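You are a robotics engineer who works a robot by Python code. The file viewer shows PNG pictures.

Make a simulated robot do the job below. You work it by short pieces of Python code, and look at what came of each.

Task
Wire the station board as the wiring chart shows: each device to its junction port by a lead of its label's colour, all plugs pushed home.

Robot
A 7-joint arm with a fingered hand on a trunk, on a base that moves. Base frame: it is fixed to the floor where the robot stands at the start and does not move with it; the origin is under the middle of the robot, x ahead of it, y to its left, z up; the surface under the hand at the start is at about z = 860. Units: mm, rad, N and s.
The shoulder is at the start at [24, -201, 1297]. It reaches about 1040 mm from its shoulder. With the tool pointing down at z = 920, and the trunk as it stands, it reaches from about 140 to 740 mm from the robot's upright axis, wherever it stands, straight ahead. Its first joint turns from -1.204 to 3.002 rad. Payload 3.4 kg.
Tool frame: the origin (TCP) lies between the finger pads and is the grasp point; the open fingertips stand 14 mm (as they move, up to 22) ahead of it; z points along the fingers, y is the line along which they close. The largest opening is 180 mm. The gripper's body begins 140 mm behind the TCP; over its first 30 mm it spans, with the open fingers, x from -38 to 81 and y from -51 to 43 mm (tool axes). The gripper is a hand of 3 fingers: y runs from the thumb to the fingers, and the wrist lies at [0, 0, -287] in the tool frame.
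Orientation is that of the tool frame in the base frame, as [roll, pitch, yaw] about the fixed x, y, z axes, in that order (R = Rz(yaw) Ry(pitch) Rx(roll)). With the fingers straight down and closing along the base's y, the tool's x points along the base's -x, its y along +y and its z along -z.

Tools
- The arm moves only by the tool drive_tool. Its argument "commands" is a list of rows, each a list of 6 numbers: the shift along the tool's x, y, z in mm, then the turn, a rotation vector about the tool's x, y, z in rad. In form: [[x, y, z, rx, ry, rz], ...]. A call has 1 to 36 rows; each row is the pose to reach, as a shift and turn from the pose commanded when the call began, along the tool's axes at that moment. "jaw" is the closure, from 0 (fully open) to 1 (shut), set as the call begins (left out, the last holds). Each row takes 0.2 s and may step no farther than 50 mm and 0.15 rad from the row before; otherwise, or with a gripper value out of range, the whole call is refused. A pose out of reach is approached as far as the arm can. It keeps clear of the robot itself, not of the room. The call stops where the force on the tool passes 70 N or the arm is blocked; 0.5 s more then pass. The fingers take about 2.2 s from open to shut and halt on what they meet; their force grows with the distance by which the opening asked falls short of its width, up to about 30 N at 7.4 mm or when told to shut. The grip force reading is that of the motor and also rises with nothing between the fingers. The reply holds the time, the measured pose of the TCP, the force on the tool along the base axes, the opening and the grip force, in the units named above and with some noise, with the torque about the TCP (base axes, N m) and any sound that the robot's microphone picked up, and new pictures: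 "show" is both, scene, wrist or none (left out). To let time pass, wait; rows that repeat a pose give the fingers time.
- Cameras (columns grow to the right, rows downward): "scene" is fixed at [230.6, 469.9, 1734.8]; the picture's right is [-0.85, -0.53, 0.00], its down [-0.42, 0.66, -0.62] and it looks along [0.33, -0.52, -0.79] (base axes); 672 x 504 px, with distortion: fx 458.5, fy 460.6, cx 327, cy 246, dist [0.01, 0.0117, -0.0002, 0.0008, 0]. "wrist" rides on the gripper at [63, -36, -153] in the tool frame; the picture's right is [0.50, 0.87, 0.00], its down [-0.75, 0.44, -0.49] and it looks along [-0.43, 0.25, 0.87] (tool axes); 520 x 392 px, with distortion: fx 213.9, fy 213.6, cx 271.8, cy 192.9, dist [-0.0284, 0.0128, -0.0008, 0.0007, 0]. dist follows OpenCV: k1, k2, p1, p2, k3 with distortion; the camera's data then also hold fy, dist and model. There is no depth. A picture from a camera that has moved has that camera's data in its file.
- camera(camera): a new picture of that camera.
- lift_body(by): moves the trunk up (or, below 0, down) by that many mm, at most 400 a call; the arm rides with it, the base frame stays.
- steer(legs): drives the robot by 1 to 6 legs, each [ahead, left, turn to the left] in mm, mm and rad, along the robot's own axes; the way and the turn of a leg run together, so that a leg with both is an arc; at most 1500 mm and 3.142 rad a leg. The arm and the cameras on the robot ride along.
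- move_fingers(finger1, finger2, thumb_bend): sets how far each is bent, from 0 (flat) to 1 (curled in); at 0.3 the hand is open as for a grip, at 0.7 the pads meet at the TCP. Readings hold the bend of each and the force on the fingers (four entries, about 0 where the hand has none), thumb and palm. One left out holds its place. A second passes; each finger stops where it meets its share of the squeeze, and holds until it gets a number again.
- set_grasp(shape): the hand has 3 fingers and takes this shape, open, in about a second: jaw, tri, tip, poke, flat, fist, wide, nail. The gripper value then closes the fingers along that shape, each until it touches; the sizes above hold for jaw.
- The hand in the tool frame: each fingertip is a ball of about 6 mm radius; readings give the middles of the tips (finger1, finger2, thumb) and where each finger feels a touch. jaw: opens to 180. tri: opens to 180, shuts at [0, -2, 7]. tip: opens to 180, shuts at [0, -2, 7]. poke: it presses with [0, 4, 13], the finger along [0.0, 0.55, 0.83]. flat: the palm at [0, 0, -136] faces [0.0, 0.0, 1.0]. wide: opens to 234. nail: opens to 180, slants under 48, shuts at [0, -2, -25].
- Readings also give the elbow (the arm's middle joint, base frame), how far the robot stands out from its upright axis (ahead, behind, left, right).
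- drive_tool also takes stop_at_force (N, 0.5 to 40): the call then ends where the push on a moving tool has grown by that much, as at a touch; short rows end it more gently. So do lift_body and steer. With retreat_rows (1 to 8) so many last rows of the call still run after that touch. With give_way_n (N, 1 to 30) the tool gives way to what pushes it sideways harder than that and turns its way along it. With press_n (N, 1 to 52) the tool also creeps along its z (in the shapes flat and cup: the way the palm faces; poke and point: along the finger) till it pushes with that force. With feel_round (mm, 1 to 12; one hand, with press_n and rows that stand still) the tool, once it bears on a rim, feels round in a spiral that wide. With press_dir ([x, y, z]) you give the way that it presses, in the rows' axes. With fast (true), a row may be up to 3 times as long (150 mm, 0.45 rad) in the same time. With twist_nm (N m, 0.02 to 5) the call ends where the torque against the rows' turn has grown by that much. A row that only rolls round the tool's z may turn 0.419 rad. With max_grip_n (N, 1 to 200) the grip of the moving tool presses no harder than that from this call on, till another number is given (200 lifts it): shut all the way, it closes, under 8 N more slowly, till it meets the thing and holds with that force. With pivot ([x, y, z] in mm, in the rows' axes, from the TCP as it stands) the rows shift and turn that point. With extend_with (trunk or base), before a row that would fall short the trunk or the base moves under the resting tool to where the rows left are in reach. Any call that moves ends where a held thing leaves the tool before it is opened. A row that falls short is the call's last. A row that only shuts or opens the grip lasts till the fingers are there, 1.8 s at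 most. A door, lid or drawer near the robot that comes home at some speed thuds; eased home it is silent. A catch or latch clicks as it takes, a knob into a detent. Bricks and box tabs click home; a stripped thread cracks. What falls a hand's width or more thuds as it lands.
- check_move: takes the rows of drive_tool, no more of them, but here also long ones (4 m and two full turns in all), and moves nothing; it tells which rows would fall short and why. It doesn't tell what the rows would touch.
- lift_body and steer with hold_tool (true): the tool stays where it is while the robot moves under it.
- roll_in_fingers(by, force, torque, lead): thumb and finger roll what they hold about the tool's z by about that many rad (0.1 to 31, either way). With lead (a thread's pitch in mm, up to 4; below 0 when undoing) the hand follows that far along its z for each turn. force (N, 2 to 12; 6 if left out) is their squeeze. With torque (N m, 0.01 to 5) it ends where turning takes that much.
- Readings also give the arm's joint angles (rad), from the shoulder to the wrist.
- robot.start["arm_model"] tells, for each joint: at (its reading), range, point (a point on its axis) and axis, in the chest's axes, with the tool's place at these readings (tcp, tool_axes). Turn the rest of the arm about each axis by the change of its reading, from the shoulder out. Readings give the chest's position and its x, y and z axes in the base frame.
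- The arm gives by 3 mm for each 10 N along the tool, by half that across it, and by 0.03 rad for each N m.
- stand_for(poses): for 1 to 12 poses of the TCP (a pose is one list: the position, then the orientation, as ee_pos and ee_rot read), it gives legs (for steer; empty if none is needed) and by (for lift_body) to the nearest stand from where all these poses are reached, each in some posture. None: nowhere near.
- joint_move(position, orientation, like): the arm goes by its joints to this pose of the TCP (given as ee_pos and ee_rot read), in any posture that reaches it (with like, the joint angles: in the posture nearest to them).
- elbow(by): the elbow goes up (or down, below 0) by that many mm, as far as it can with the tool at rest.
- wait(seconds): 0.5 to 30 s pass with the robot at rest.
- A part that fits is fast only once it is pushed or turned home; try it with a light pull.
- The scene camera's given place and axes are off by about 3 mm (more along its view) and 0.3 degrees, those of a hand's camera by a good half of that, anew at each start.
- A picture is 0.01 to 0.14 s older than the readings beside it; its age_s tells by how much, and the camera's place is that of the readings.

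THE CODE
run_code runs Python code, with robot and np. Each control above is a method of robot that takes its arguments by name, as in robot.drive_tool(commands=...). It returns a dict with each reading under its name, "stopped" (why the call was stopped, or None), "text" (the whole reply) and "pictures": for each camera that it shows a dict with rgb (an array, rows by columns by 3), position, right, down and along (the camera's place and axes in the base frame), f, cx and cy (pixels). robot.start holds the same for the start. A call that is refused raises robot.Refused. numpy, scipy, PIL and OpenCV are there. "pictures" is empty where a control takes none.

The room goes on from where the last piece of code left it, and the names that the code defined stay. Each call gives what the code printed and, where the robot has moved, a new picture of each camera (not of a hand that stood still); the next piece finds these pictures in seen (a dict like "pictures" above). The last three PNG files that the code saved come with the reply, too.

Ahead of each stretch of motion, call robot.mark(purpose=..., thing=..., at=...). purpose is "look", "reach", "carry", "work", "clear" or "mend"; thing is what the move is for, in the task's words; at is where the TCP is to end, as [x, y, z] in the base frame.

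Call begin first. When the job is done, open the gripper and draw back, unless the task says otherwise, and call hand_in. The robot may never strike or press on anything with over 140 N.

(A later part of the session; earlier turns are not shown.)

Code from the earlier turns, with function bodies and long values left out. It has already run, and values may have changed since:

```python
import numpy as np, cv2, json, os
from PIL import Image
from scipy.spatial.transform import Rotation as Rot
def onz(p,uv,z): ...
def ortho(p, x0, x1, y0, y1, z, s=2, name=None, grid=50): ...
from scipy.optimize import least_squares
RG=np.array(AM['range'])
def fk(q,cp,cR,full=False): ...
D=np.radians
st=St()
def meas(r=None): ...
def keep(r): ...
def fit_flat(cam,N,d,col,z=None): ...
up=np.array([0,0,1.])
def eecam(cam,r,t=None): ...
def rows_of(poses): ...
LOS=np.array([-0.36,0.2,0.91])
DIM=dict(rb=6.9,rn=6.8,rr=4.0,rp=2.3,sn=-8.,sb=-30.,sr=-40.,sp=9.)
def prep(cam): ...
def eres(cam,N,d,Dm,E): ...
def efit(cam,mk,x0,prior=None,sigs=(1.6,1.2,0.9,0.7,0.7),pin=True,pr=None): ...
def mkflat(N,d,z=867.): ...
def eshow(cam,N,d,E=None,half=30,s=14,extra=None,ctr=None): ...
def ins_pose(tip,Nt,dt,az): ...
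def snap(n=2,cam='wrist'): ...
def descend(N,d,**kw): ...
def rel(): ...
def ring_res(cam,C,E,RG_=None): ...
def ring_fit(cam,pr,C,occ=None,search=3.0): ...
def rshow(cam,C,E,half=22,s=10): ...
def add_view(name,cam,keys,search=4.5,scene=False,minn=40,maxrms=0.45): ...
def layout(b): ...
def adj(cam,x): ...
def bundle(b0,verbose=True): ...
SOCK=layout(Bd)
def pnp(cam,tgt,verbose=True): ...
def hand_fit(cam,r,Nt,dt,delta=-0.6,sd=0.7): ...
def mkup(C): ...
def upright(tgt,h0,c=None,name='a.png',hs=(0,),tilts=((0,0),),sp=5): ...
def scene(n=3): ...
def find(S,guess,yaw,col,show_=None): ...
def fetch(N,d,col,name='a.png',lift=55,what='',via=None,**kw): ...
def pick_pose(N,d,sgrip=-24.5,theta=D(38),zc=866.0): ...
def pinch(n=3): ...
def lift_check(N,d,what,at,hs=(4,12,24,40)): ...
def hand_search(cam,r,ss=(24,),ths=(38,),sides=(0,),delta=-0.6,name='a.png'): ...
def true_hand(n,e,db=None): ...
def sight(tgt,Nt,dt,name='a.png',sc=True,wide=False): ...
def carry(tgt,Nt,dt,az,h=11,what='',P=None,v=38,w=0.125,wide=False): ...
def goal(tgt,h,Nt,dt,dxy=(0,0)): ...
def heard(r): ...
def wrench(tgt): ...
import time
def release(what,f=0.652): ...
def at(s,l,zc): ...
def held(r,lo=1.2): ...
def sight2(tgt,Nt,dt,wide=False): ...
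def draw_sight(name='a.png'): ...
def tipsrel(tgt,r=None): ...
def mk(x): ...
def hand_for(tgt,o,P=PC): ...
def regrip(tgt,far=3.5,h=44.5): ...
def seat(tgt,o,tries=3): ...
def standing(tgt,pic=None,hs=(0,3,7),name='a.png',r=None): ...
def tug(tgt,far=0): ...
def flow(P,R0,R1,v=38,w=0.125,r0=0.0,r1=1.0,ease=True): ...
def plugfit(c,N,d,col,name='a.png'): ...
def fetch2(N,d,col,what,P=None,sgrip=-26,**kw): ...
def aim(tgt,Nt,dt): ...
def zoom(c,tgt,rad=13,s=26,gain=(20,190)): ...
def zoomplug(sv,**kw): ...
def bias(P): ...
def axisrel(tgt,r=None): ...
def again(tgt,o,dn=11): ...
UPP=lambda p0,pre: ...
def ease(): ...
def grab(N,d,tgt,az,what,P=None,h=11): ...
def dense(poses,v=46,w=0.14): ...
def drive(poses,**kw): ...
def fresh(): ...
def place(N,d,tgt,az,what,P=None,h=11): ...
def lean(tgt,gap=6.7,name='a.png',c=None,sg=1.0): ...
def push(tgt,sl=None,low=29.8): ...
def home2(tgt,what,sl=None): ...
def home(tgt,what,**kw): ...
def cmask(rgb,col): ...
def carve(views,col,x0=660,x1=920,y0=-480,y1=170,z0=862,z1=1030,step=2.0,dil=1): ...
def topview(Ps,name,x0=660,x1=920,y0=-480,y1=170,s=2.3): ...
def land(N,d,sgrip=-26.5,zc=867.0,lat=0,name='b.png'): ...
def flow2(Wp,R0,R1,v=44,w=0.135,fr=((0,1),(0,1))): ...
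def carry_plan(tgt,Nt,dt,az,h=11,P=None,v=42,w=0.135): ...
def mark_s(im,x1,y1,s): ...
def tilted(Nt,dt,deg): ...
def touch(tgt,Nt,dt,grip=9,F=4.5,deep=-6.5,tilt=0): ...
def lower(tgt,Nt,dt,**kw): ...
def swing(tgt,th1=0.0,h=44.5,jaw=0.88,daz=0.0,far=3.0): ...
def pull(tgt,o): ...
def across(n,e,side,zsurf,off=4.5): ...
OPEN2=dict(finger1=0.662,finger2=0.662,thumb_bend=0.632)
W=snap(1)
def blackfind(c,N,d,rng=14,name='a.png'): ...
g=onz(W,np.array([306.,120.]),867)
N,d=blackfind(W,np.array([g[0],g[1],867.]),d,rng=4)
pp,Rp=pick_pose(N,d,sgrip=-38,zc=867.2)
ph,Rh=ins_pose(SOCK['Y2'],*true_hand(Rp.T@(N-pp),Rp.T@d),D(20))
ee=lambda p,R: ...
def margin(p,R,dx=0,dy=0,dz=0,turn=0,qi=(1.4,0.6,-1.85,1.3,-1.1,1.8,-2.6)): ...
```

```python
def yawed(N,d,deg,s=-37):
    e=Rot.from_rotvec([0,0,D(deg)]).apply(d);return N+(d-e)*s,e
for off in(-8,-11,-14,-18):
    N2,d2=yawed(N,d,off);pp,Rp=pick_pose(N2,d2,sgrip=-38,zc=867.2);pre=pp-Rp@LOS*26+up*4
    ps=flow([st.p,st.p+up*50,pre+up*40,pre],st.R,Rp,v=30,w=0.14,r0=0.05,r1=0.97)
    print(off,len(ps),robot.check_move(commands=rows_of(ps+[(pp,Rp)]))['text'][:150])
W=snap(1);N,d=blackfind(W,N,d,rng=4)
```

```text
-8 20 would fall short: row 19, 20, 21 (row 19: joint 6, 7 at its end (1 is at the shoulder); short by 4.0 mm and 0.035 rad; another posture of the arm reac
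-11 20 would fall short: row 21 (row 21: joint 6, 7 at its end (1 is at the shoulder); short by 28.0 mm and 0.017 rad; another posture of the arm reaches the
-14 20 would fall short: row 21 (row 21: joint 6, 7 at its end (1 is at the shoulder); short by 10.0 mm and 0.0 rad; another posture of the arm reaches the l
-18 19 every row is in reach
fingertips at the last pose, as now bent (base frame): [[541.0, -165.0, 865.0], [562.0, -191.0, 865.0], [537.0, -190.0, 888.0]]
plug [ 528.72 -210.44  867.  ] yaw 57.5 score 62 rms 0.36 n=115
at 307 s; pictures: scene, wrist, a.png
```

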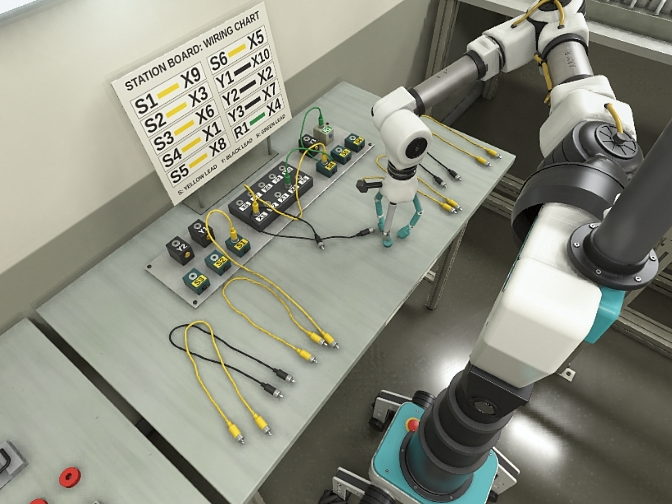

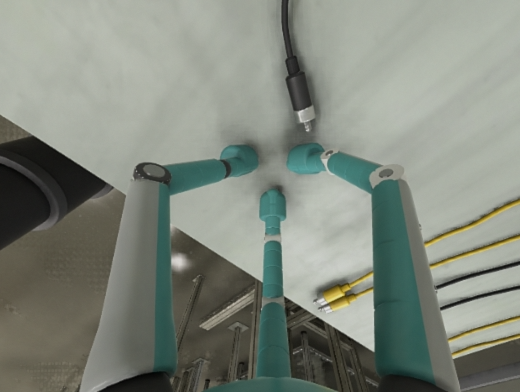

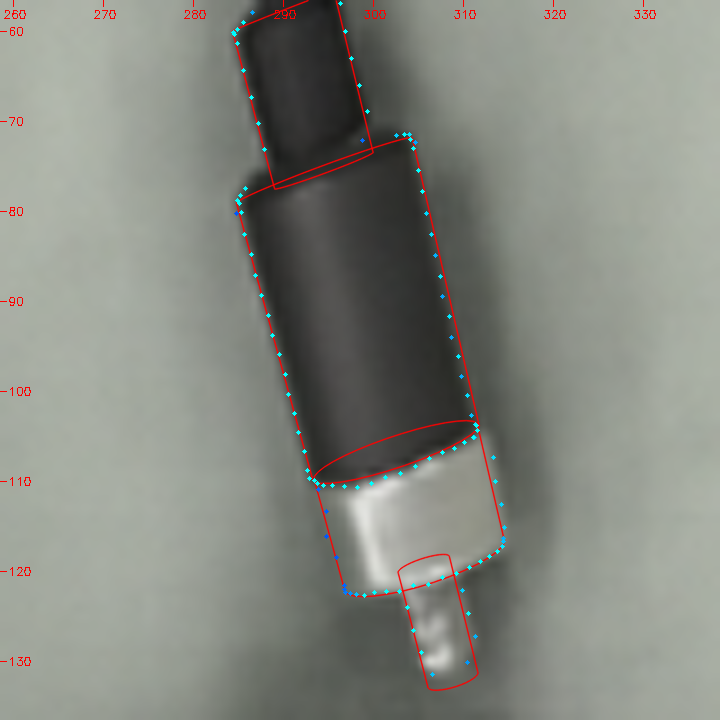

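```python
def shift_plug(N,d,side,N1,d1,what,lift=35,via=None):
    """take a lying plug across its body with the upright hand and lay it at N1, d1"""
    C,Rg=across(N,d,side,861.0);bs=bias(np.array([0,0,7.]))-[0,0,7];q=C-Rg@bs*[1,1,0];q[2]=876.3
    st.p,st.R=meas();robot.mark(purpose='mend',thing=what,at=[float(v) for v in q])
    ps=flow([st.p,st.p+up*45,q+up*55,q+up*16],st.R,Rg,v=30,w=0.14,r0=0.1,r1=0.9)+[(q+up*6,Rg),(q+up*2,Rg),(q,Rg)]
    t=robot.check_move(commands=rows_of(ps))['text']
    if 'every row is in reach' not in t:print(t);return
    r=drive(ps,jaw=0.82,show='wrist');print(r['time'],r['ee_pos'],r['force'],r['finger forces'],r.get('touch'))
    c=eecam(r['pictures']['wrist'],r);(n,e),x,E,rms=efit(c,mkflat(N,d),[0,0,0],sigs=(2.2,1.6,1.2,0.8,0.7));print(n-N,rms,len(E[0]));Image.fromarray(eshow(c,n,e,E,half=40,s=9)).save('a.png')
    if np.linalg.norm(n-N)>4 or r['force'][2]>7:return
    r=drive([(st.p+up*(0.8 if r['force'][2]>2 else 0),st.R)],jaw=1,max_grip_n=8);print(r['time'],r['finger forces'],r['fingertips'])
    if r['finger forces'][4]<3 or r['opening']<12:return
    st.p,st.R=meas();Q=Rot.from_rotvec([0,0,np.arctan2(np.cross(d,d1)[2],d@d1)]).as_matrix();q1=N1+Q@(st.p-N);q1[2]=st.p[2]+0.3
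    ps=flow([st.p,st.p+up*lift*1.4]+(via or [])+[q1+up*lift*1.4,q1],st.R,Q@st.R,v=36,w=0.14,r0=0.05,r1=0.9)
    r=drive(ps);print(r['time'],r['stopped'],r['ee_pos'],r['force'],r['finger forces']);return r
r=shift_plug(N,d,np.array([-1.,1,0]),np.array([468,-35,867.]),-np.array([np.cos(D(-3)),np.sin(D(-3)),0]),'black plug, laid straight for its grasp')
if r is not None:
    r=keep(robot.move_fingers(finger1=0.63,finger2=0.63,thumb_bend=0.632))
    S=scene(1);ortho(S,380,900,-330,200,866,s=2,name='b.png',grid=50)
```

```text
310.2 [541.1, -199.7, 877.0] [-0.2, -0.2, 0.0] [0.0, 0.0, 0.0, 0.1, 0.0, 0.1] None
[ 1.84 -0.25  0.  ] 0.30486438341679883 114
311.4 [1.8, 0.2, 0.0, 0.0, 1.5, 0.0] [[9.2, 6.8, 8.2], [-13.5, 8.5, 6.6], [0.1, -17.1, 8.4]]
at 311 s; pictures: scene, wrist, a.png
```

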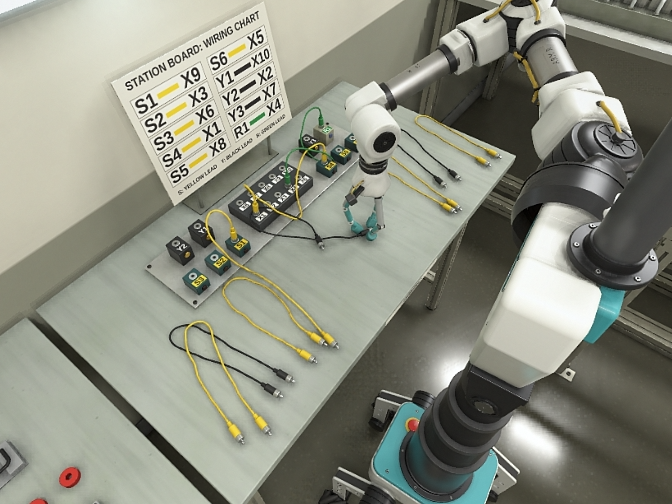

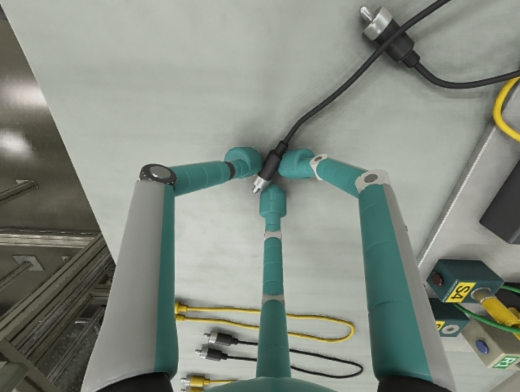

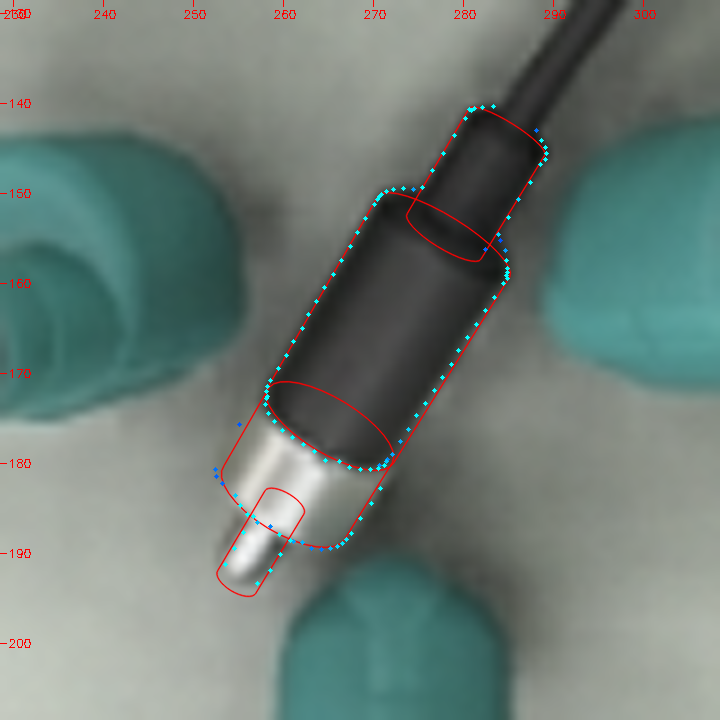

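```python
r=drive([(st.p-up*0.8,st.R),(st.p-up*0.8,st.R)]);print(r['time'],r['force'],r['finger forces'],r['fingertips'],r['opening'])
N1=np.array([468,-35,867.]);d1=-np.array([np.cos(D(-3)),np.sin(D(-3)),0]);lift=32
if r['finger forces'][4]>3 and r['opening']>14:
    st.p,st.R=meas();Q=Rot.from_rotvec([0,0,np.arctan2(np.cross(d,d1)[2],d@d1)]).as_matrix();q1=N1+Q@(st.p-N);q1[2]=st.p[2]+0.5
    robot.mark(purpose='mend',thing='black plug, laid straight for its grasp',at=[float(v) for v in q1])
    r=drive(flow([st.p,st.p+up*lift*1.4,q1+up*lift*1.4,q1],st.R,Q@st.R,v=36,w=0.14,r0=0.05,r1=0.9));print(r['time'],r['stopped'],r['ee_pos'],r['force'],r['finger forces'])
    r=keep(robot.move_fingers(finger1=0.645,finger2=0.645,thumb_bend=0.632))
    S=scene(1);ortho(S,380,900,-330,200,866,s=2,name='b.png',grid=50)
```

```text
312.4 [0.2, 0.3, 2.1] [7.9, 5.2, 0.1, 0.0, 8.9, 0.1] [[2.2, 5.3, 6.5], [-8.8, 4.7, 5.6], [-0.1, -15.6, 7.0]] 16.0
315.5 None [483.6, -39.8, 877.0] [-0.2, 0.0, 2.4] [8.8, 4.6, 0.0, 0.0, 10.0, 0.1]
at 317 s; pictures: scene, wrist, b.png
```

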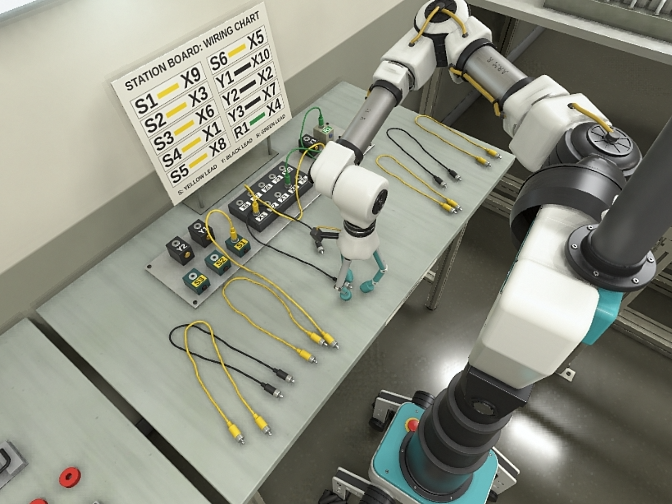

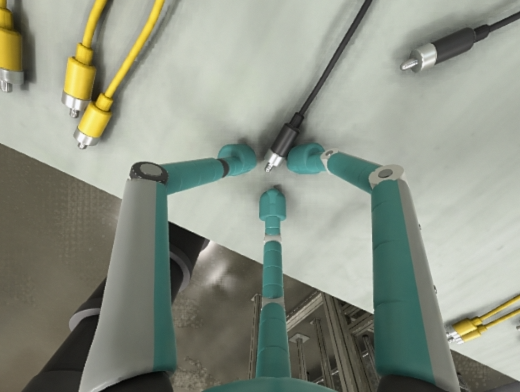

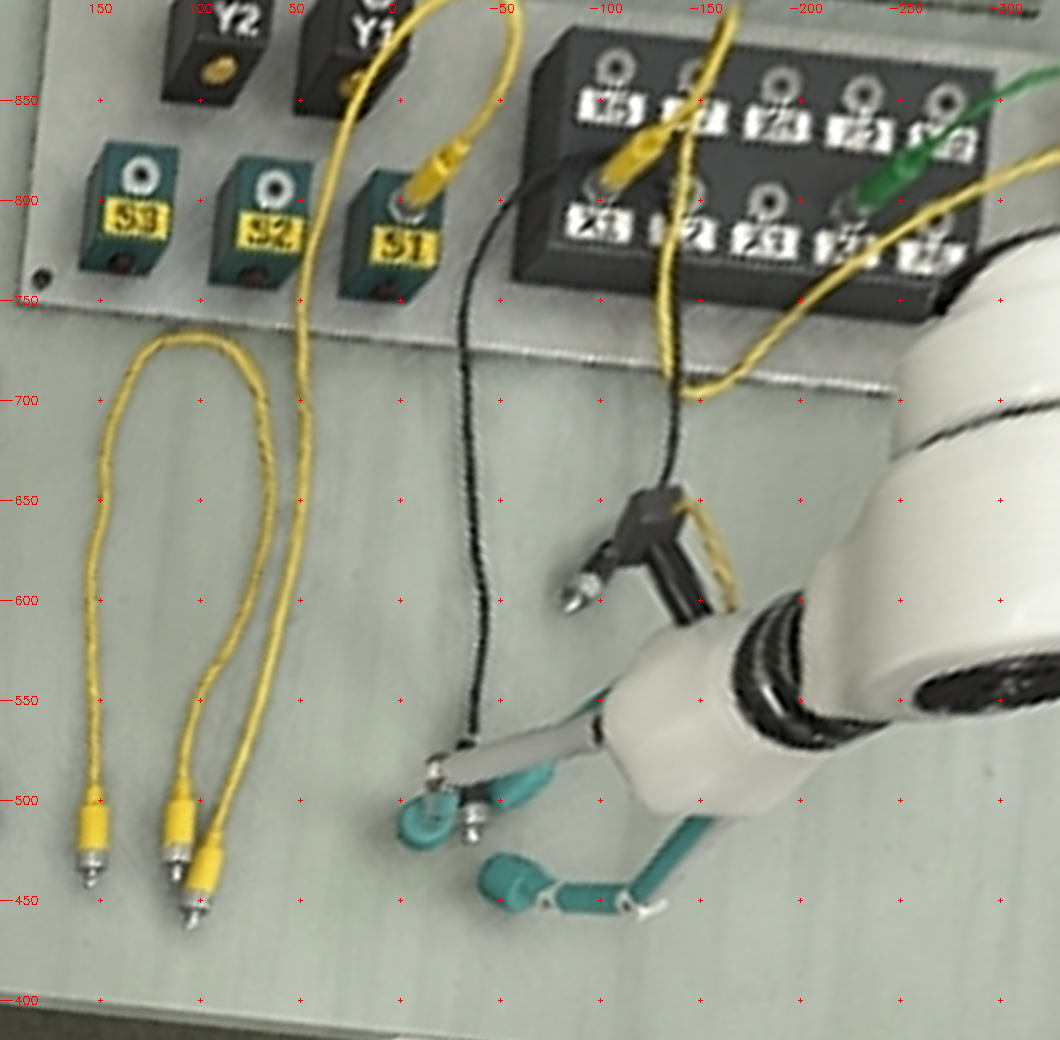

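```python
SG=-38.0
def plugfit(c,N,d,col,name='a.png'):
    n,e=N,d
    if col!='k':n,e,_=fit_flat(c,N,d,col)
    (n,e),x,E,rms=efit(c,mkflat(n,e),[0,0,0],sigs=(2.2,1.6,1.2,0.8,0.7))
    if len(E[0])<80 or rms>0.42:return blackfind(c,N,d,name=name)
    print('plug',n,'yaw %.1f rms %.2f n=%d'%(np.degrees(np.arctan2(-e[1],-e[0])),rms,len(E[0])),'moved',(n-N).round(1))
    st.rms,st.nE=rms,len(E[0])
    if name:Image.fromarray(eshow(c,n,e,E,half=40,s=9)).save(name)
    return n,e
W=snap(1);N,d=blackfind(W,np.array([488,-36,867.]),np.array([-1.,0,0]),rng=7,name='c.png')
N,d=fetch2(N,d,'k','black plug for Y2',P=lambda p0,pre:[p0+up*55,pre+up*45],sgrip=SG)
if N is not None and st.rms<0.45 and st.nE>70:
    r=keep(robot.move_fingers(**OPEN2));N,d=land(N,d,sgrip=SG,zc=867.0)
```

```text
plug [493.23 -32.   867.  ] yaw -2.8 score 27 rms 0.44 n=78
t 325.9 stop None pos [547.3, -26.4, 899.7] rot [-2.231, 0.005, 1.518] F [-0.2, -0.5, 0.4] M [0.01, -0.01, -0.02] open 21.5 gf 0.0 
   ff [0.0, 0.1, 0.0, 0.1, 0.1, 0.0] tips [[17.4, 9.8, 7.8], [-17.1, 10.1, 7.6], [0.3, -21.3, 6.5]] bend [0.64, 0.64, 0.63] q [1.393, 0.408, -1.89, 1.114, -0.955, 1.822, -2.416]
   extra {"joints allow a turn about the tool's z of": [5.585, -0.524]}
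plug [497.99 -22.15 867.  ] yaw -9.9 score 14 rms 0.47 n=35
at 326 s; pictures: scene, wrist, c.png, a.png
```

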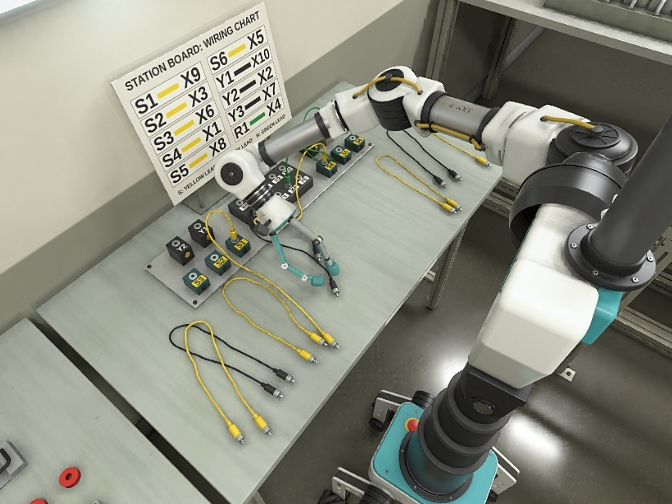

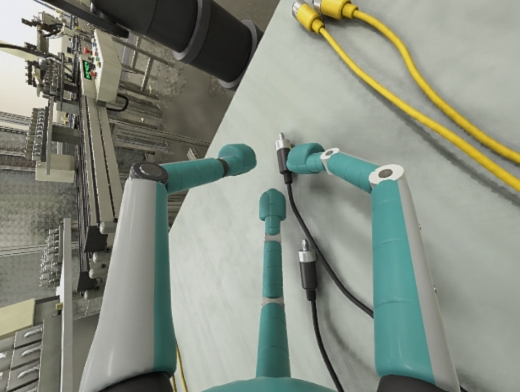

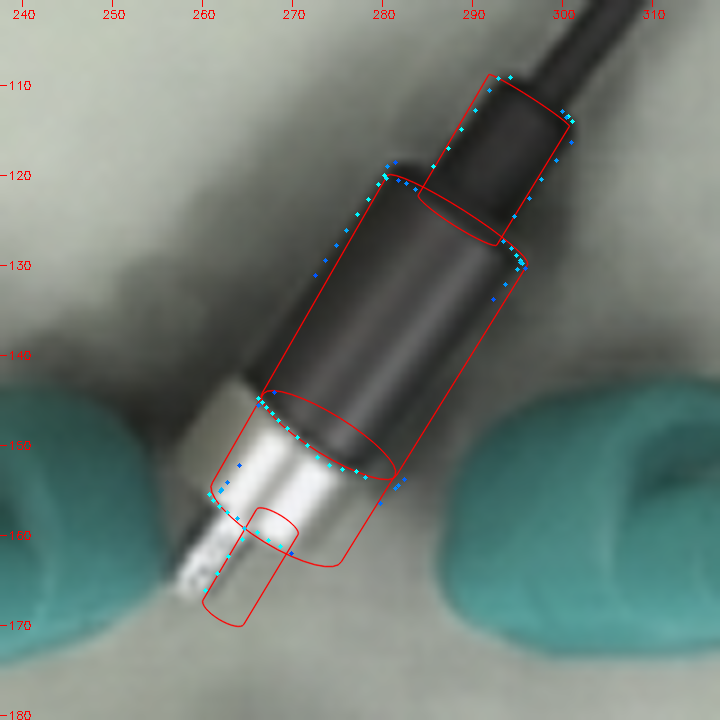

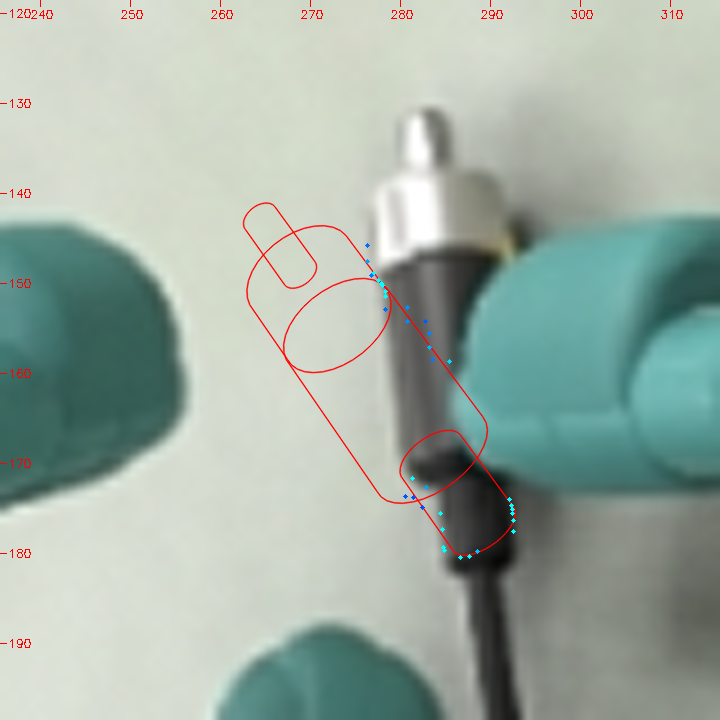

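```python
_in=np.array([(s,l) for s in(-28,-24,-20,-16,-12) for l in(-4,0,4)]+[(s,l) for s in(-39,-36,-33) for l in(-1.5,1.5)],float)
_out=np.array([(s,l) for s in(-28,-22,-16,-11) for l in(-10.5,10.5)]+[(s,l) for s in(-40,-36) for l in(-7.5,7.5)]+[(s,l) for s in(-5,-1) for l in(-4,0,4)]+[(-47,-5.5),(-47,5.5)],float)
def seek(c,N,d,col,rng=28,da=48,name='a.png',z=867.):
    C=N-d*22;h=rng+45;im=ortho(c,C[0]-h,C[0]+h,C[1]-h,C[1]+h,z,s=1,grid=0).astype(float);r_,g_,b_=im[...,0],im[...,1],im[...,2]
    teal=(g_-r_>22)&(b_-r_>14)
    m=np.clip((np.minimum(r_,g_)-b_-25)/30,0,1) if col=='y' else np.clip((115-im.mean(-1))/40,0,1)
    m=m*2-1;m[teal]=0;m[im.sum(-1)==0]=0
    a0=np.arctan2(d[1],d[0]);best=(-1e9,);gx,gy=np.meshgrid(np.arange(-rng,rng+1,1.5),np.arange(-rng,rng+1,1.5));gx=gx.ravel();gy=gy.ravel()
    for a in a0+D(np.arange(-da,da+1,4.)):
        e=np.array([np.cos(a),np.sin(a)]);l=np.array([-e[1],e[0]]);sc=0
        for pts,sg in((_in,1),(_out,-1)):
            Q=np.outer(pts[:,0]+22,e)+np.outer(pts[:,1],l)
            i=np.clip(np.round(h-(gx[:,None]+Q[:,0])).astype(int),0,m.shape[0]-1);j=np.clip(np.round(h-(gy[:,None]+Q[:,1])).astype(int),0,m.shape[1]-1);sc=sc+sg*m[i,j].sum(1)
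        sc=sc-0.12*np.hypot(gx,gy);k=sc.argmax()
        if sc[k]>best[0]:best=(sc[k],np.array([C[0]+gx[k]+e[0]*22,C[1]+gy[k]+e[1]*22,z]),np.r_[e,0])
    (n,e),x,E,rms=efit(c,mkflat(best[1],best[2],z),[0,0,0],sigs=(1.8,1.2,0.8,0.7));st.rms,st.nE=rms,len(E[0])
    print('plug',n.round(1),'yaw %.1f match %.0f rms %.2f n=%d'%(np.degrees(np.arctan2(-e[1],-e[0])),best[0],rms,len(E[0])),'moved',(n-N)[:2].round(1))
    if name:Image.fromarray(eshow(c,n,e,E,half=40,s=9)).save(name)
    return n,e
def plugfit(c,N,d,col,name='a.png'): return seek(c,N,d,col,name=name)
t0=time.time();N,d=seek(st.cam,np.array([493,-32,867.]),np.array([-1.,0,0]),'k',name=None);print(time.time()-t0)
N,d=seek(snap(1),N,d,'k',name=None)
r=keep(robot.move_fingers(**OPEN2));print(r['time']);N,d=seek(snap(1),N,d,'k')
```

```text
plug [516.8 -12.3 867. ] yaw -36.2 match 23 rms 0.44 n=69 moved [23.8 19.7]
0.5260486602783203
plug [535.3 -13.1 867. ] yaw -43.4 match 22 rms 0.28 n=33 moved [18.5 -0.8]
329.1
plug [538.2 -16.3 867. ] yaw -40.6 match 23 rms 0.31 n=33 moved [ 2.9 -3.2]
at 329 s; pictures: scene, wrist, a.png
```

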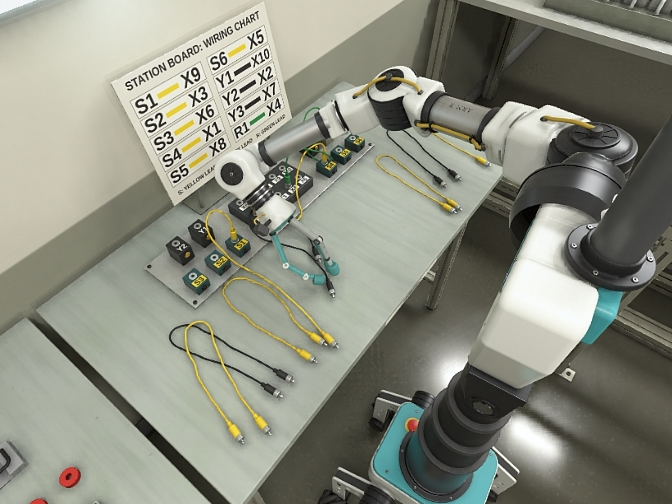

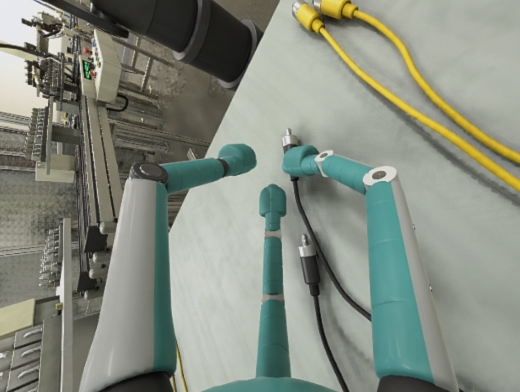

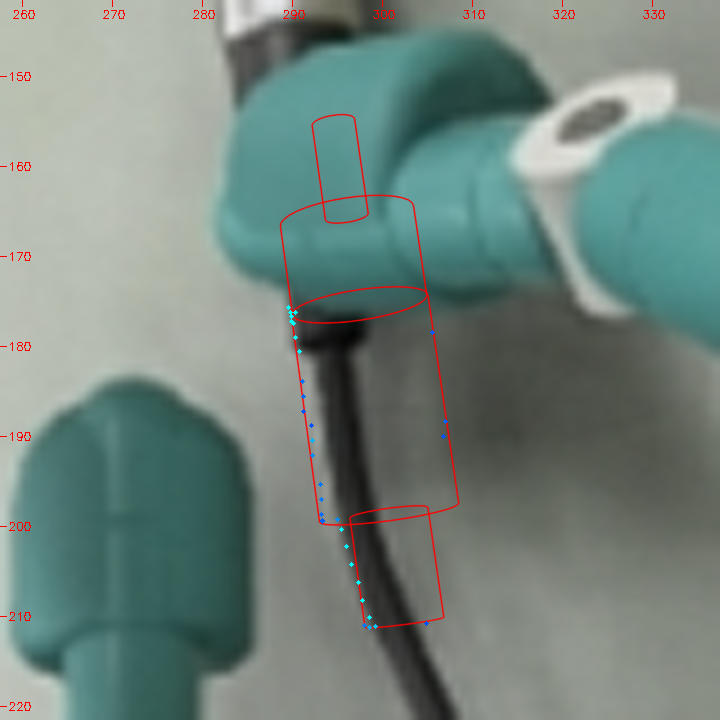

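```python
_nut=np.array([(s,l) for s in(-7,-4,-1) for l in(-3,3)],float)
def seek(c,N,d,col,rng=28,da=48,name='a.png',z=867.):
    C=N-d*22;h=rng+45;im=ortho(c,C[0]-h,C[0]+h,C[1]-h,C[1]+h,z,s=1,grid=0).astype(float);r_,g_,b_=im[...,0],im[...,1],im[...,2]
    teal=(g_-r_>22)&(b_-r_>14);gr=im.mean(-1)
    m=np.clip((np.minimum(r_,g_)-b_-25)/30,0,1) if col=='y' else np.clip((105-gr)/45,0,1)
    m=m*2-1;m[teal]=-0.25;m[im.sum(-1)==0]=0
    mo=np.where(teal,-0.4,m);mn=np.where(teal,0,np.clip((gr-150)/60,-0.5,1))*(m<0)-(m>0)
    a0=np.arctan2(d[1],d[0]);best=(-1e9,);gx,gy=np.meshgrid(np.arange(-rng,rng+1,2.),np.arange(-rng,rng+1,2.));gx=gx.ravel();gy=gy.ravel()
    for a in a0+D(np.arange(-da,da+1,5.)):
        e=np.array([np.cos(a),np.sin(a)]);l=np.array([-e[1],e[0]]);sc=0
        for pts,mm,sg in((_in,m,1),(_out,mo,-0.7),(_nut,mn,0.8)):
            Q=np.outer(pts[:,0]+22,e)+np.outer(pts[:,1],l)
            i=np.clip(np.round(h-(gx[:,None]+Q[:,0])).astype(int),0,m.shape[0]-1);j=np.clip(np.round(h-(gy[:,None]+Q[:,1])).astype(int),0,m.shape[1]-1);sc=sc+sg*mm[i,j].sum(1)
        sc=sc-0.1*np.hypot(gx,gy);k=sc.argmax()
        if sc[k]>best[0]:best=(sc[k],np.array([C[0]+gx[k]+e[0]*22,C[1]+gy[k]+e[1]*22,z]),np.r_[e,0])
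    (n,e),x,E,rms=efit(c,mkflat(best[1],best[2],z),[0,0,0],sigs=(1.8,1.2,0.8,0.7));st.rms,st.nE=rms,len(E[0])
    print('plug',n.round(1),'yaw %.1f match %.0f rms %.2f n=%d'%(np.degrees(np.arctan2(-e[1],-e[0])),best[0],rms,len(E[0])),'moved',(n-N)[:2].round(1))
    if name:Image.fromarray(eshow(c,n,e,E,half=40 if c['f']<300 else 22,s=9 if c['f']<300 else 16)).save(name)
    return n,e
a_=onz(eecam(seen['wrist'],st.r),np.array([289.,138.]),867);b_=onz(eecam(seen['wrist'],st.r),np.array([294.,179.]),867);print(a_,b_)
d=(a_-b_)/np.linalg.norm(a_-b_);N=a_.copy()
N,d=seek(scene(1),N,d,'k',rng=16,da=20,name='c.png')
def hop(N,d,col,sgrip=SG):
    """from one hover to the hover over the plug's new place"""
    st.p,st.R=meas();pp,Rp=pick_pose(N,d,sgrip=sgrip,zc=867.2);pre=pp-Rp@LOS*26+up*4
    robot.mark(purpose='reach',thing='plug that has rolled',at=[float(v) for v in pp])
    r=drive(flow([st.p,pre],st.R,Rp,v=30,w=0.14),show='wrist');c=eecam(r['pictures']['wrist'],r);st.cam=c;return seek(c,N,d,col,rng=14,da=20)
if st.nE>80:
    N,d=hop(N,d,'k')
    if st.rms<0.45 and st.nE>80: N,d=land(N,d,sgrip=SG,zc=867.0)
```

```text
[514.65  -0.71 867.  ] [544.15 -27.07 867.  ]
plug [514.2   2.1 867. ] yaw -41.8 match 35 rms 0.29 n=135 moved [-0.5  2.9]
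plug [514.6   0.5 867. ] yaw -41.8 match 24 rms 0.28 n=107 moved [ 0.4 -1.6]
landed 332.8 [544.2, -25.9, 876.8] [1.1, 0.2, 3.7] [1.5, 2.3] [[10.9, 9.8, 15.4], [-11.1, 9.8, 15.1], None]
plug [514.87   0.32 867.  ] yaw -42.0 rms 0.31 n=82 moved [ 0.3 -0.2  0. ]
tips in plug frame [[-36.5, 12.7, -0.7], [-37.4, -12.6, -1.0], [-21.1, 0.3, 22.6]]
at 333 s; pictures: scene, wrist, c.png, a.png, b.png
```

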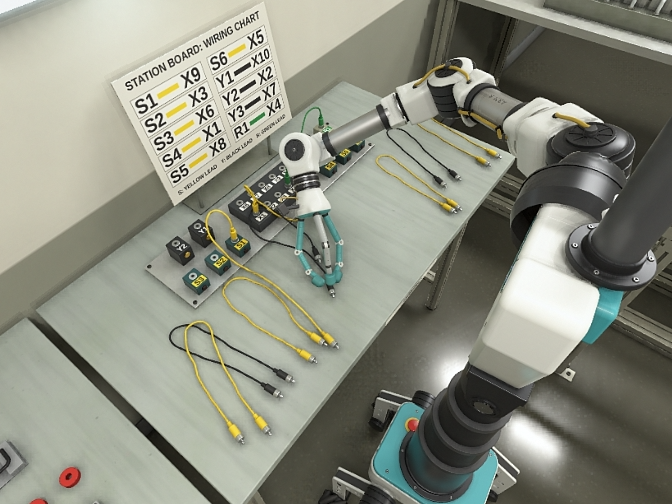

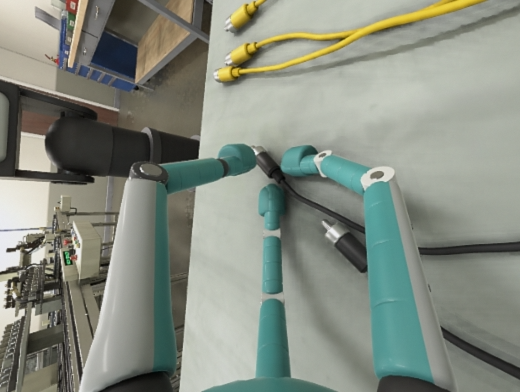

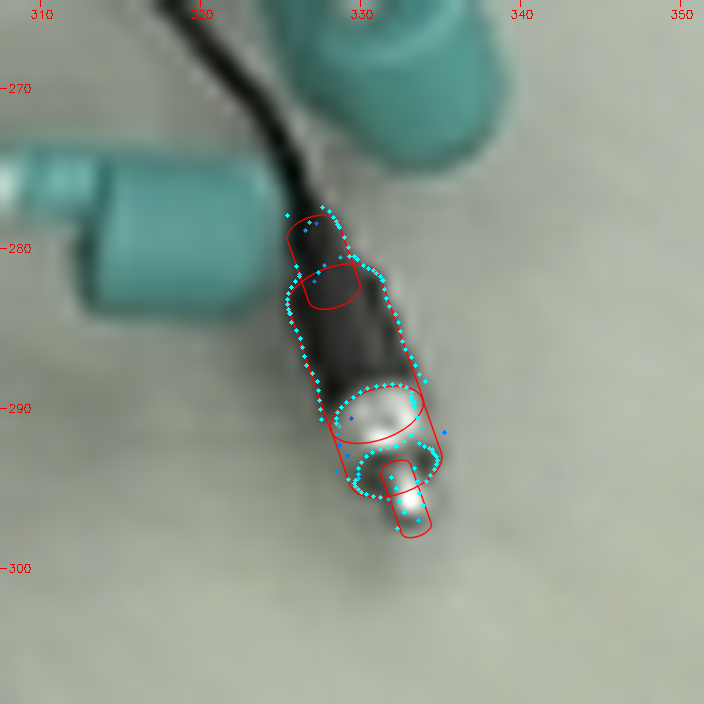

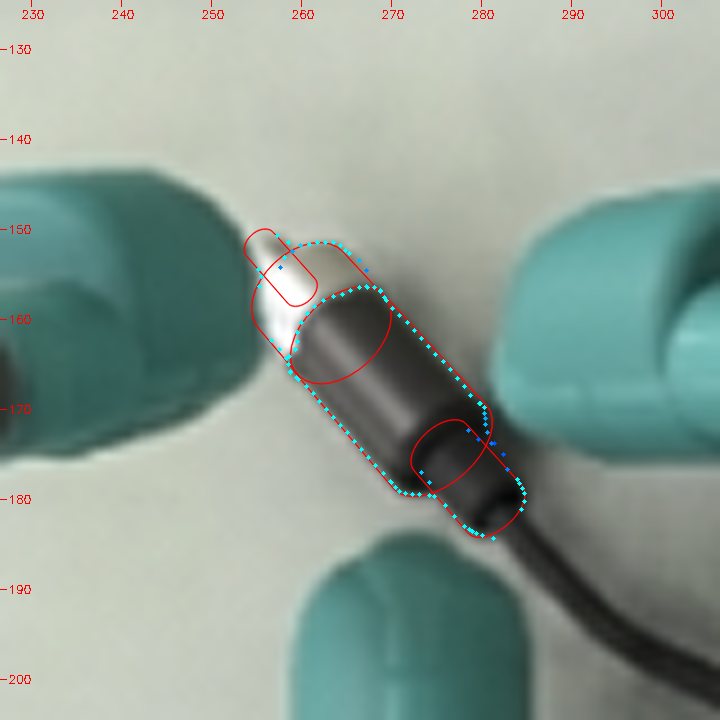

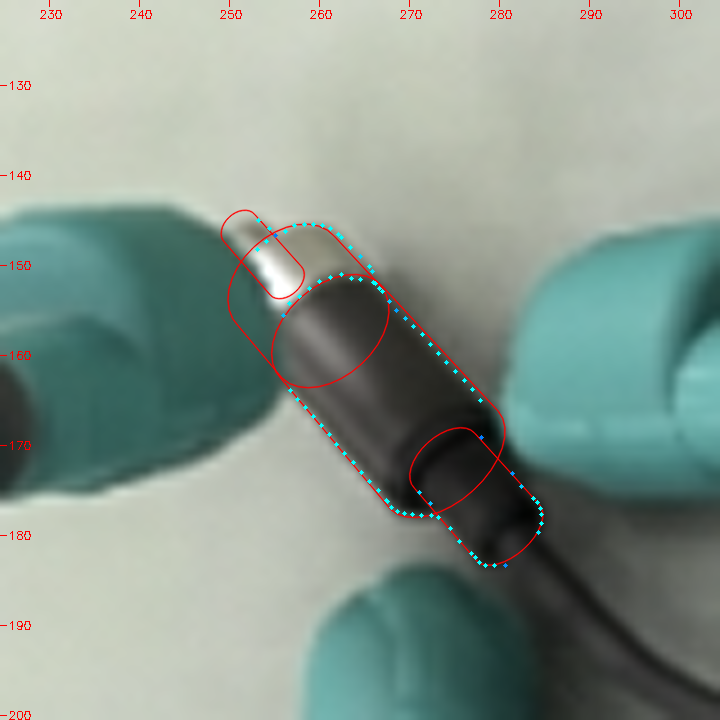

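```python
def ease(s0=-38.5):
    """bring the tips' load on the table to a light touch, and centre them"""
    ff=np.mean(st.r['finger forces'][:2]);T=st.T;lft=np.cross(up,-d)
    dz=0 if 0.3<ff<1.5 else (-1.3 if ff<=0.3 else min((ff-1.0)*1.1,3));dl=-T[:2,1].mean();ds=s0-T[:2,0].mean()
    if dz or abs(dl)>1.7 or ds<-2.0 or ds>1.6:
        r=drive([(st.p+up*dz+lft*(dl if abs(dl)>0.8 else 0)+d*(ds if abs(ds)>0.8 else 0),st.R)],max_grip_n=9);print('eased',round(dz,1),r['ee_pos'],r['force'],r['finger forces'][:2])
def grab(N,d,tgt,az,what,P=None,h=11,wide=False):
    """pinch the sleeve, then carry to the hover over the socket and sight"""
    st.az=az;p,R=meas();Nt,dt=R.T@(N-p),R.T@d;p_,R_=st.p,st.R;st.p,st.R=p,R
    ps,ph,Rh=carry_plan(tgt,Nt,dt,az,h,P)
    t=robot.check_move(commands=rows_of(ps+[(ph-up*(h+20),Rh)]))['text'];st.p,st.R=p_,R_
    if 'every row is in reach' not in t: print(t);return None,None
    if not(min(st.r['finger forces'][:2])>3.2 and st.r['fingertips'][0][0]-st.r['fingertips'][1][0]<20) and not pinch(3): print('no firm pinch');return None,None
    T=np.array(st.r['fingertips'][:2]);p,R=meas();hw=np.linalg.norm(T[0]-T[1])/2;zt=(T@R.T+p)[:,2];z0=867+st.T[:2,2].mean()
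    print('half width %.1f centre %.1f tips z'%(hw,T[:,0].mean()),zt.round(1),'landing z %.1f'%z0)
    if not(7.3<hw<9.6) or abs(T[:,0].mean())>3.5 or zt.mean()>z0+3.0: print('doubtful pinch');return None,None
    Pm=T.mean(0);Nt=Pm+dt*float(np.clip((Nt-Pm)@dt,36,39))
    st.p,st.R=meas();ps,ph,Rh=carry_plan(tgt,Nt,dt,az,h,P)
    robot.mark(purpose='carry',thing=what,at=[float(v) for v in ph-up*(h+3)])
    r=drive(ps,show='both');print('carried',r['time'],r['stopped'],r['ee_pos'],'ff',r['finger forces'],r['fingertips'],r.get('touch'),'q',r['joint angles'])
    if r['stopped'] or not held(r): print('NOT HELD?');return None,None
    return sight2(tgt,Nt,dt,wide)
ease()
PY2=dict(via=[(565,-22,945),(660,-2,1050),(780,50,1105),(848,96,1060)],last=(-4,0,30),fr=((0,.02,.8,1),(0,0,1,1)),v=44)
Nt,dt=grab(N,d,'Y2',D(15),'black plug to Y2',P=PY2)
if Nt is not None:
    if aim('Y2',Nt,dt): Nt,dt=lower('Y2',Nt,dt,F=3.5,deep=-5)
    else: draw_sight()
```

```text
eased 1.0 [545.1, -27.2, 879.0] [-0.7, -0.1, 3.0] [1.3, 2.2]
  pinch 334.8 [1.9, 1.8] [[10.0, 3.8, 7.2], [-8.1, 4.2, 6.7]] [[5.0, 4.7, 7.8], [-3.1, 4.3, 8.0], None] Fz 0.78
  pinch 335.9 [5.3, 5.3] [[9.0, 4.9, 6.7], [-6.7, 4.1, 7.7]] [[5.0, 5.5, 8.2], [-2.4, 3.6, 7.5], None] Fz -0.1
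half width 7.9 centre 1.1 tips z [868.9 868.9] landing z 866.2
carried 340.2 None [868.3, 99.8, 975.7] ff [3.6, 1.8, 0.1, 0.1, 0.0, 0.0] [[8.8, 6.2, 6.7], [-6.1, 3.8, 7.5], [0.3, -21.3, 6.5]] [[2.8, 6.5, 7.6], [-3.1, 3.5, 9.1], None] q [1.798, 0.079, -1.986, 1.265, -1.951, 1.199, -1.553]
score 4 N [  1.45 -18.76  35.94] theta 39.0 side -0.6 tip [  1.34 -25.05  43.72] off x 0.5 n -0.3 s -37.4 rms 0.40 n=14
score 4 N [  1.7  -18.37  33.72] theta 40.6 side 0.3 tip [  1.75 -24.88  41.31] off x 0.2 n -0.4 s -35.4 rms 0.35 n=15
pnp [ 0.91  3.23 -1.51 -1.23 -0.05  1.2 ] {'X7': 0.1, 'X8': 0.03, 'S2': 0.06, 'S3': 0.07, 'Y1': 0.14, 'Y2': 0.01} TCP shift [ 1.02  3.23 -1.39]
tip - socket [ 0.5  1.3 12.1] pin dir [-0.01 -0.01 -1.  ] 1.0 s
at 340 s; pictures: scene, wrist, a.png
```

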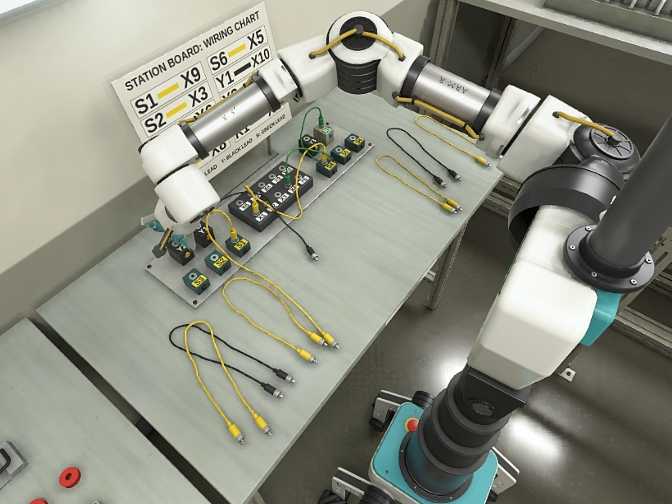

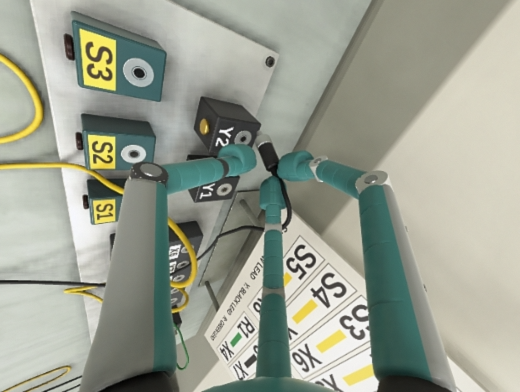

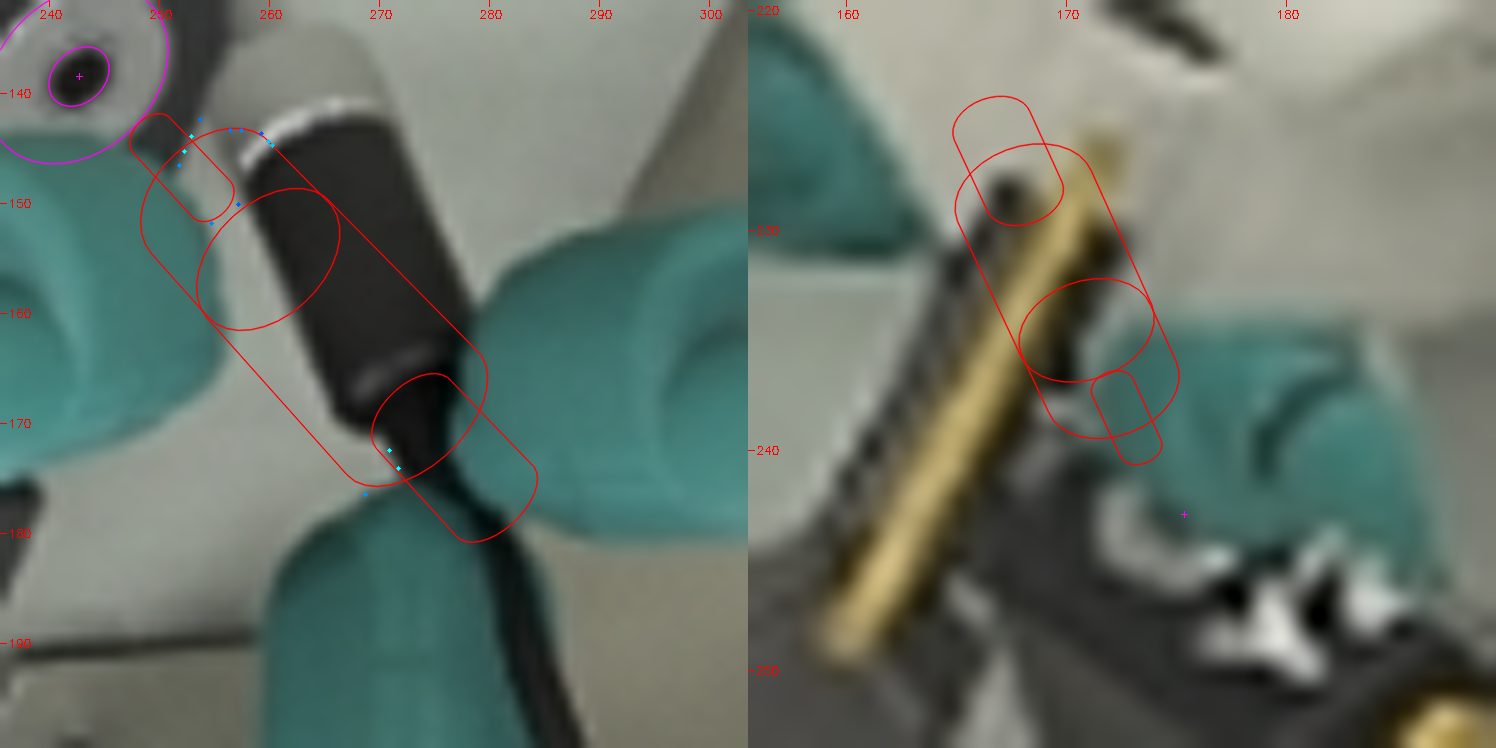

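```python
fresh();cam=eecam(st.r['pictures']['wrist'],st.r)
Nt,dt,E=hand_search(cam,st.r,ss=(40,),ths=(26,38),sides=(14,24),name=None)
Nt,dt=sight2('Y2',Nt,dt);draw_sight()
```

```text
score 53 N [ 12.93 -18.14  36.19] theta 37.9 side 17.8 tip [ 15.99 -23.99  43.71] off x -0.3 n -0.4 s -38.9 rms 0.27 n=81
score 52 N [ 13.02 -18.15  36.1 ] theta 38.0 side 18.0 tip [ 16.11 -24.01  43.6 ] off x -0.4 n -0.4 s -38.9 rms 0.28 n=81
score 49 N [ 12.54 -17.78  37.05] theta 36.6 side 17.0 tip [ 15.47 -23.48  44.73] off x -0.3 n -0.4 s -39.3 rms 0.27 n=80
score 53 N [ 12.97 -18.15  36.14] theta 38.0 side 17.9 tip [ 16.03 -24.01  43.64] off x -0.3 n -0.4 s -38.9 rms 0.27 n=81
score 53 N [ 12.95 -18.14  36.16] theta 37.9 side 17.8 tip [ 16.02 -23.99  43.67] off x -0.3 n -0.4 s -38.9 rms 0.27 n=81
pnp [ 0.92  3.23 -1.5  -1.19  0.    1.13] {'X7': 0.1, 'X8': 0.02, 'S2': 0.06, 'S3': 0.06, 'Y1': 0.15, 'Y2': 0.01} TCP shift [ 1.03  3.23 -1.39]
tip - socket [ 5.  15.5 12.7] pin dir [ 0.08  0.29 -0.95] 0.9 s
at 340 s; pictures: a.png
```

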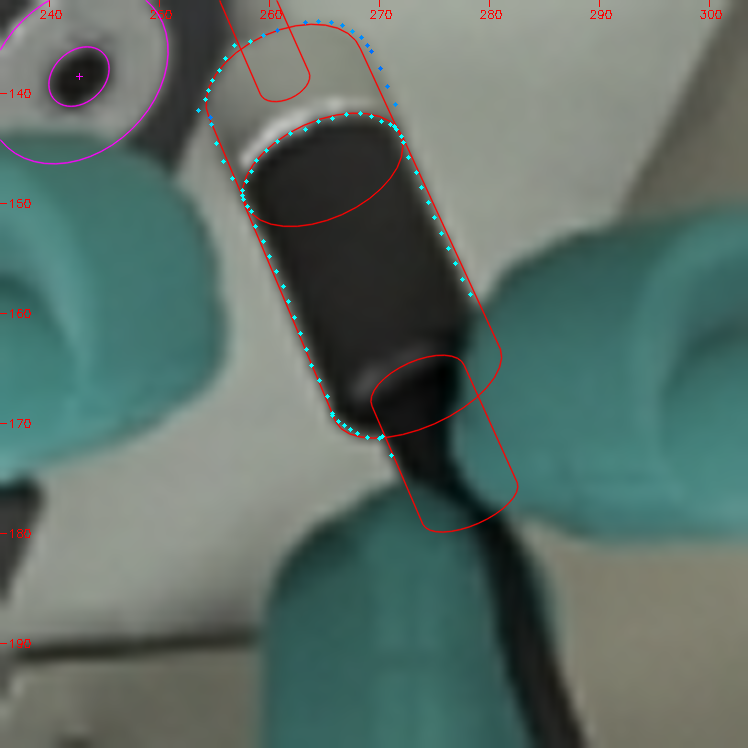

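```python
def goal_t(tgt,h):
    """same orientation; the pin's tip at height h over the socket"""
    return st.ps-st.err+up*h,st.Rs
def touch_t(tgt,F=3.5,deep=-5):
    ps=[goal_t(tgt,h) for h in (3,1.2,-0.3,-1.8,-3.4,-5,-6.5) if h>=deep and h<st.err[2]]
    r=drive(ps,stop_at_force=F,show='wrist');print('touched',r['time'],r['stopped'] and r['stopped'][:17],r['ee_pos'],'F',r['force'],'ff',r['finger forces'],r['fingertips']);return r
q,Q=goal_t('Y2',4.5)
r=drive([(st.p+(q-st.p)*[.55,.55,.3],Q),(st.p+(q-st.p)*[.92,.92,.8],Q),(q,Q)],show='wrist');print(r['time'],r['finger forces'],r['fingertips'])
Nt,dt=sight2('Y2',Nt,dt);draw_sight('a.png')
if st.nE>45 and np.linalg.norm(st.err[:2])<5 and held(st.r,0.8):
    touch_t('Y2');Nt,dt=sight2('Y2',Nt,dt);draw_sight('b.png');Image.fromarray(zoomplug(st.sv)).save('c.png')
```

```text
341.1 [3.6, 1.8, 0.1, 0.0, 0.0, 0.0] [[8.8, 6.2, 6.7], [-6.1, 3.8, 7.5], [0.3, -21.3, 6.5]]
score 55 N [ 13.12 -18.09  36.04] theta 37.8 side 18.3 tip [ 16.26 -23.91  43.54] off x -0.4 n -0.5 s -38.8 rms 0.31 n=81
score 55 N [ 13.11 -18.08  36.07] theta 37.8 side 18.3 tip [ 16.25 -23.9   43.57] off x -0.4 n -0.5 s -38.9 rms 0.31 n=81
pnp [ 0.34  1.43 -0.14  0.76 -1.23  0.82] {'X6': 0.07, 'X7': 0.15, 'S2': 0.07, 'S3': 0.15, 'Y1': 0.2, 'Y2': 0.07} TCP shift [ 0.53  1.59 -0.08]
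tip - socket [-0.6 -0.1  5. ] pin dir [ 0.09  0.3  -0.95] 0.9 s
touched 343.0 stopped in row 6: [864.1, 85.5, 960.0] F [0.3, 0.1, 1.3] ff [4.0, 2.7, 0.0, 0.0, 0.1, 0.0] [[7.6, 7.7, 7.0], [-7.4, 5.9, 7.6], [0.3, -21.3, 6.5]]
score 56 N [ 12.74 -17.89  35.56] theta 40.6 side 18.7 tip [ 15.95 -24.06  42.75] off x -0.1 n -0.3 s -39.6 rms 0.29 n=82
score 56 N [ 12.75 -17.9   35.53] theta 40.7 side 18.7 tip [ 15.96 -24.07  42.71] off x -0.1 n -0.3 s -39.6 rms 0.29 n=82
pnp [ 0.37  1.51 -0.7   2.64 -2.05  1.28] {'X6': 0.16, 'X7': 0.06, 'X8': 0.1, 'S2': 0.03, 'S3': 0.1, 'Y1': 0.21, 'Y2': 0.08} TCP shift [ 0.69  1.9  -0.73]
tip - socket [-0.  -0.  -1.7] pin dir [ 0.04  0.32 -0.95] 1.1 s
at 343 s; pictures: scene, wrist, a.png, b.png, c.png
```

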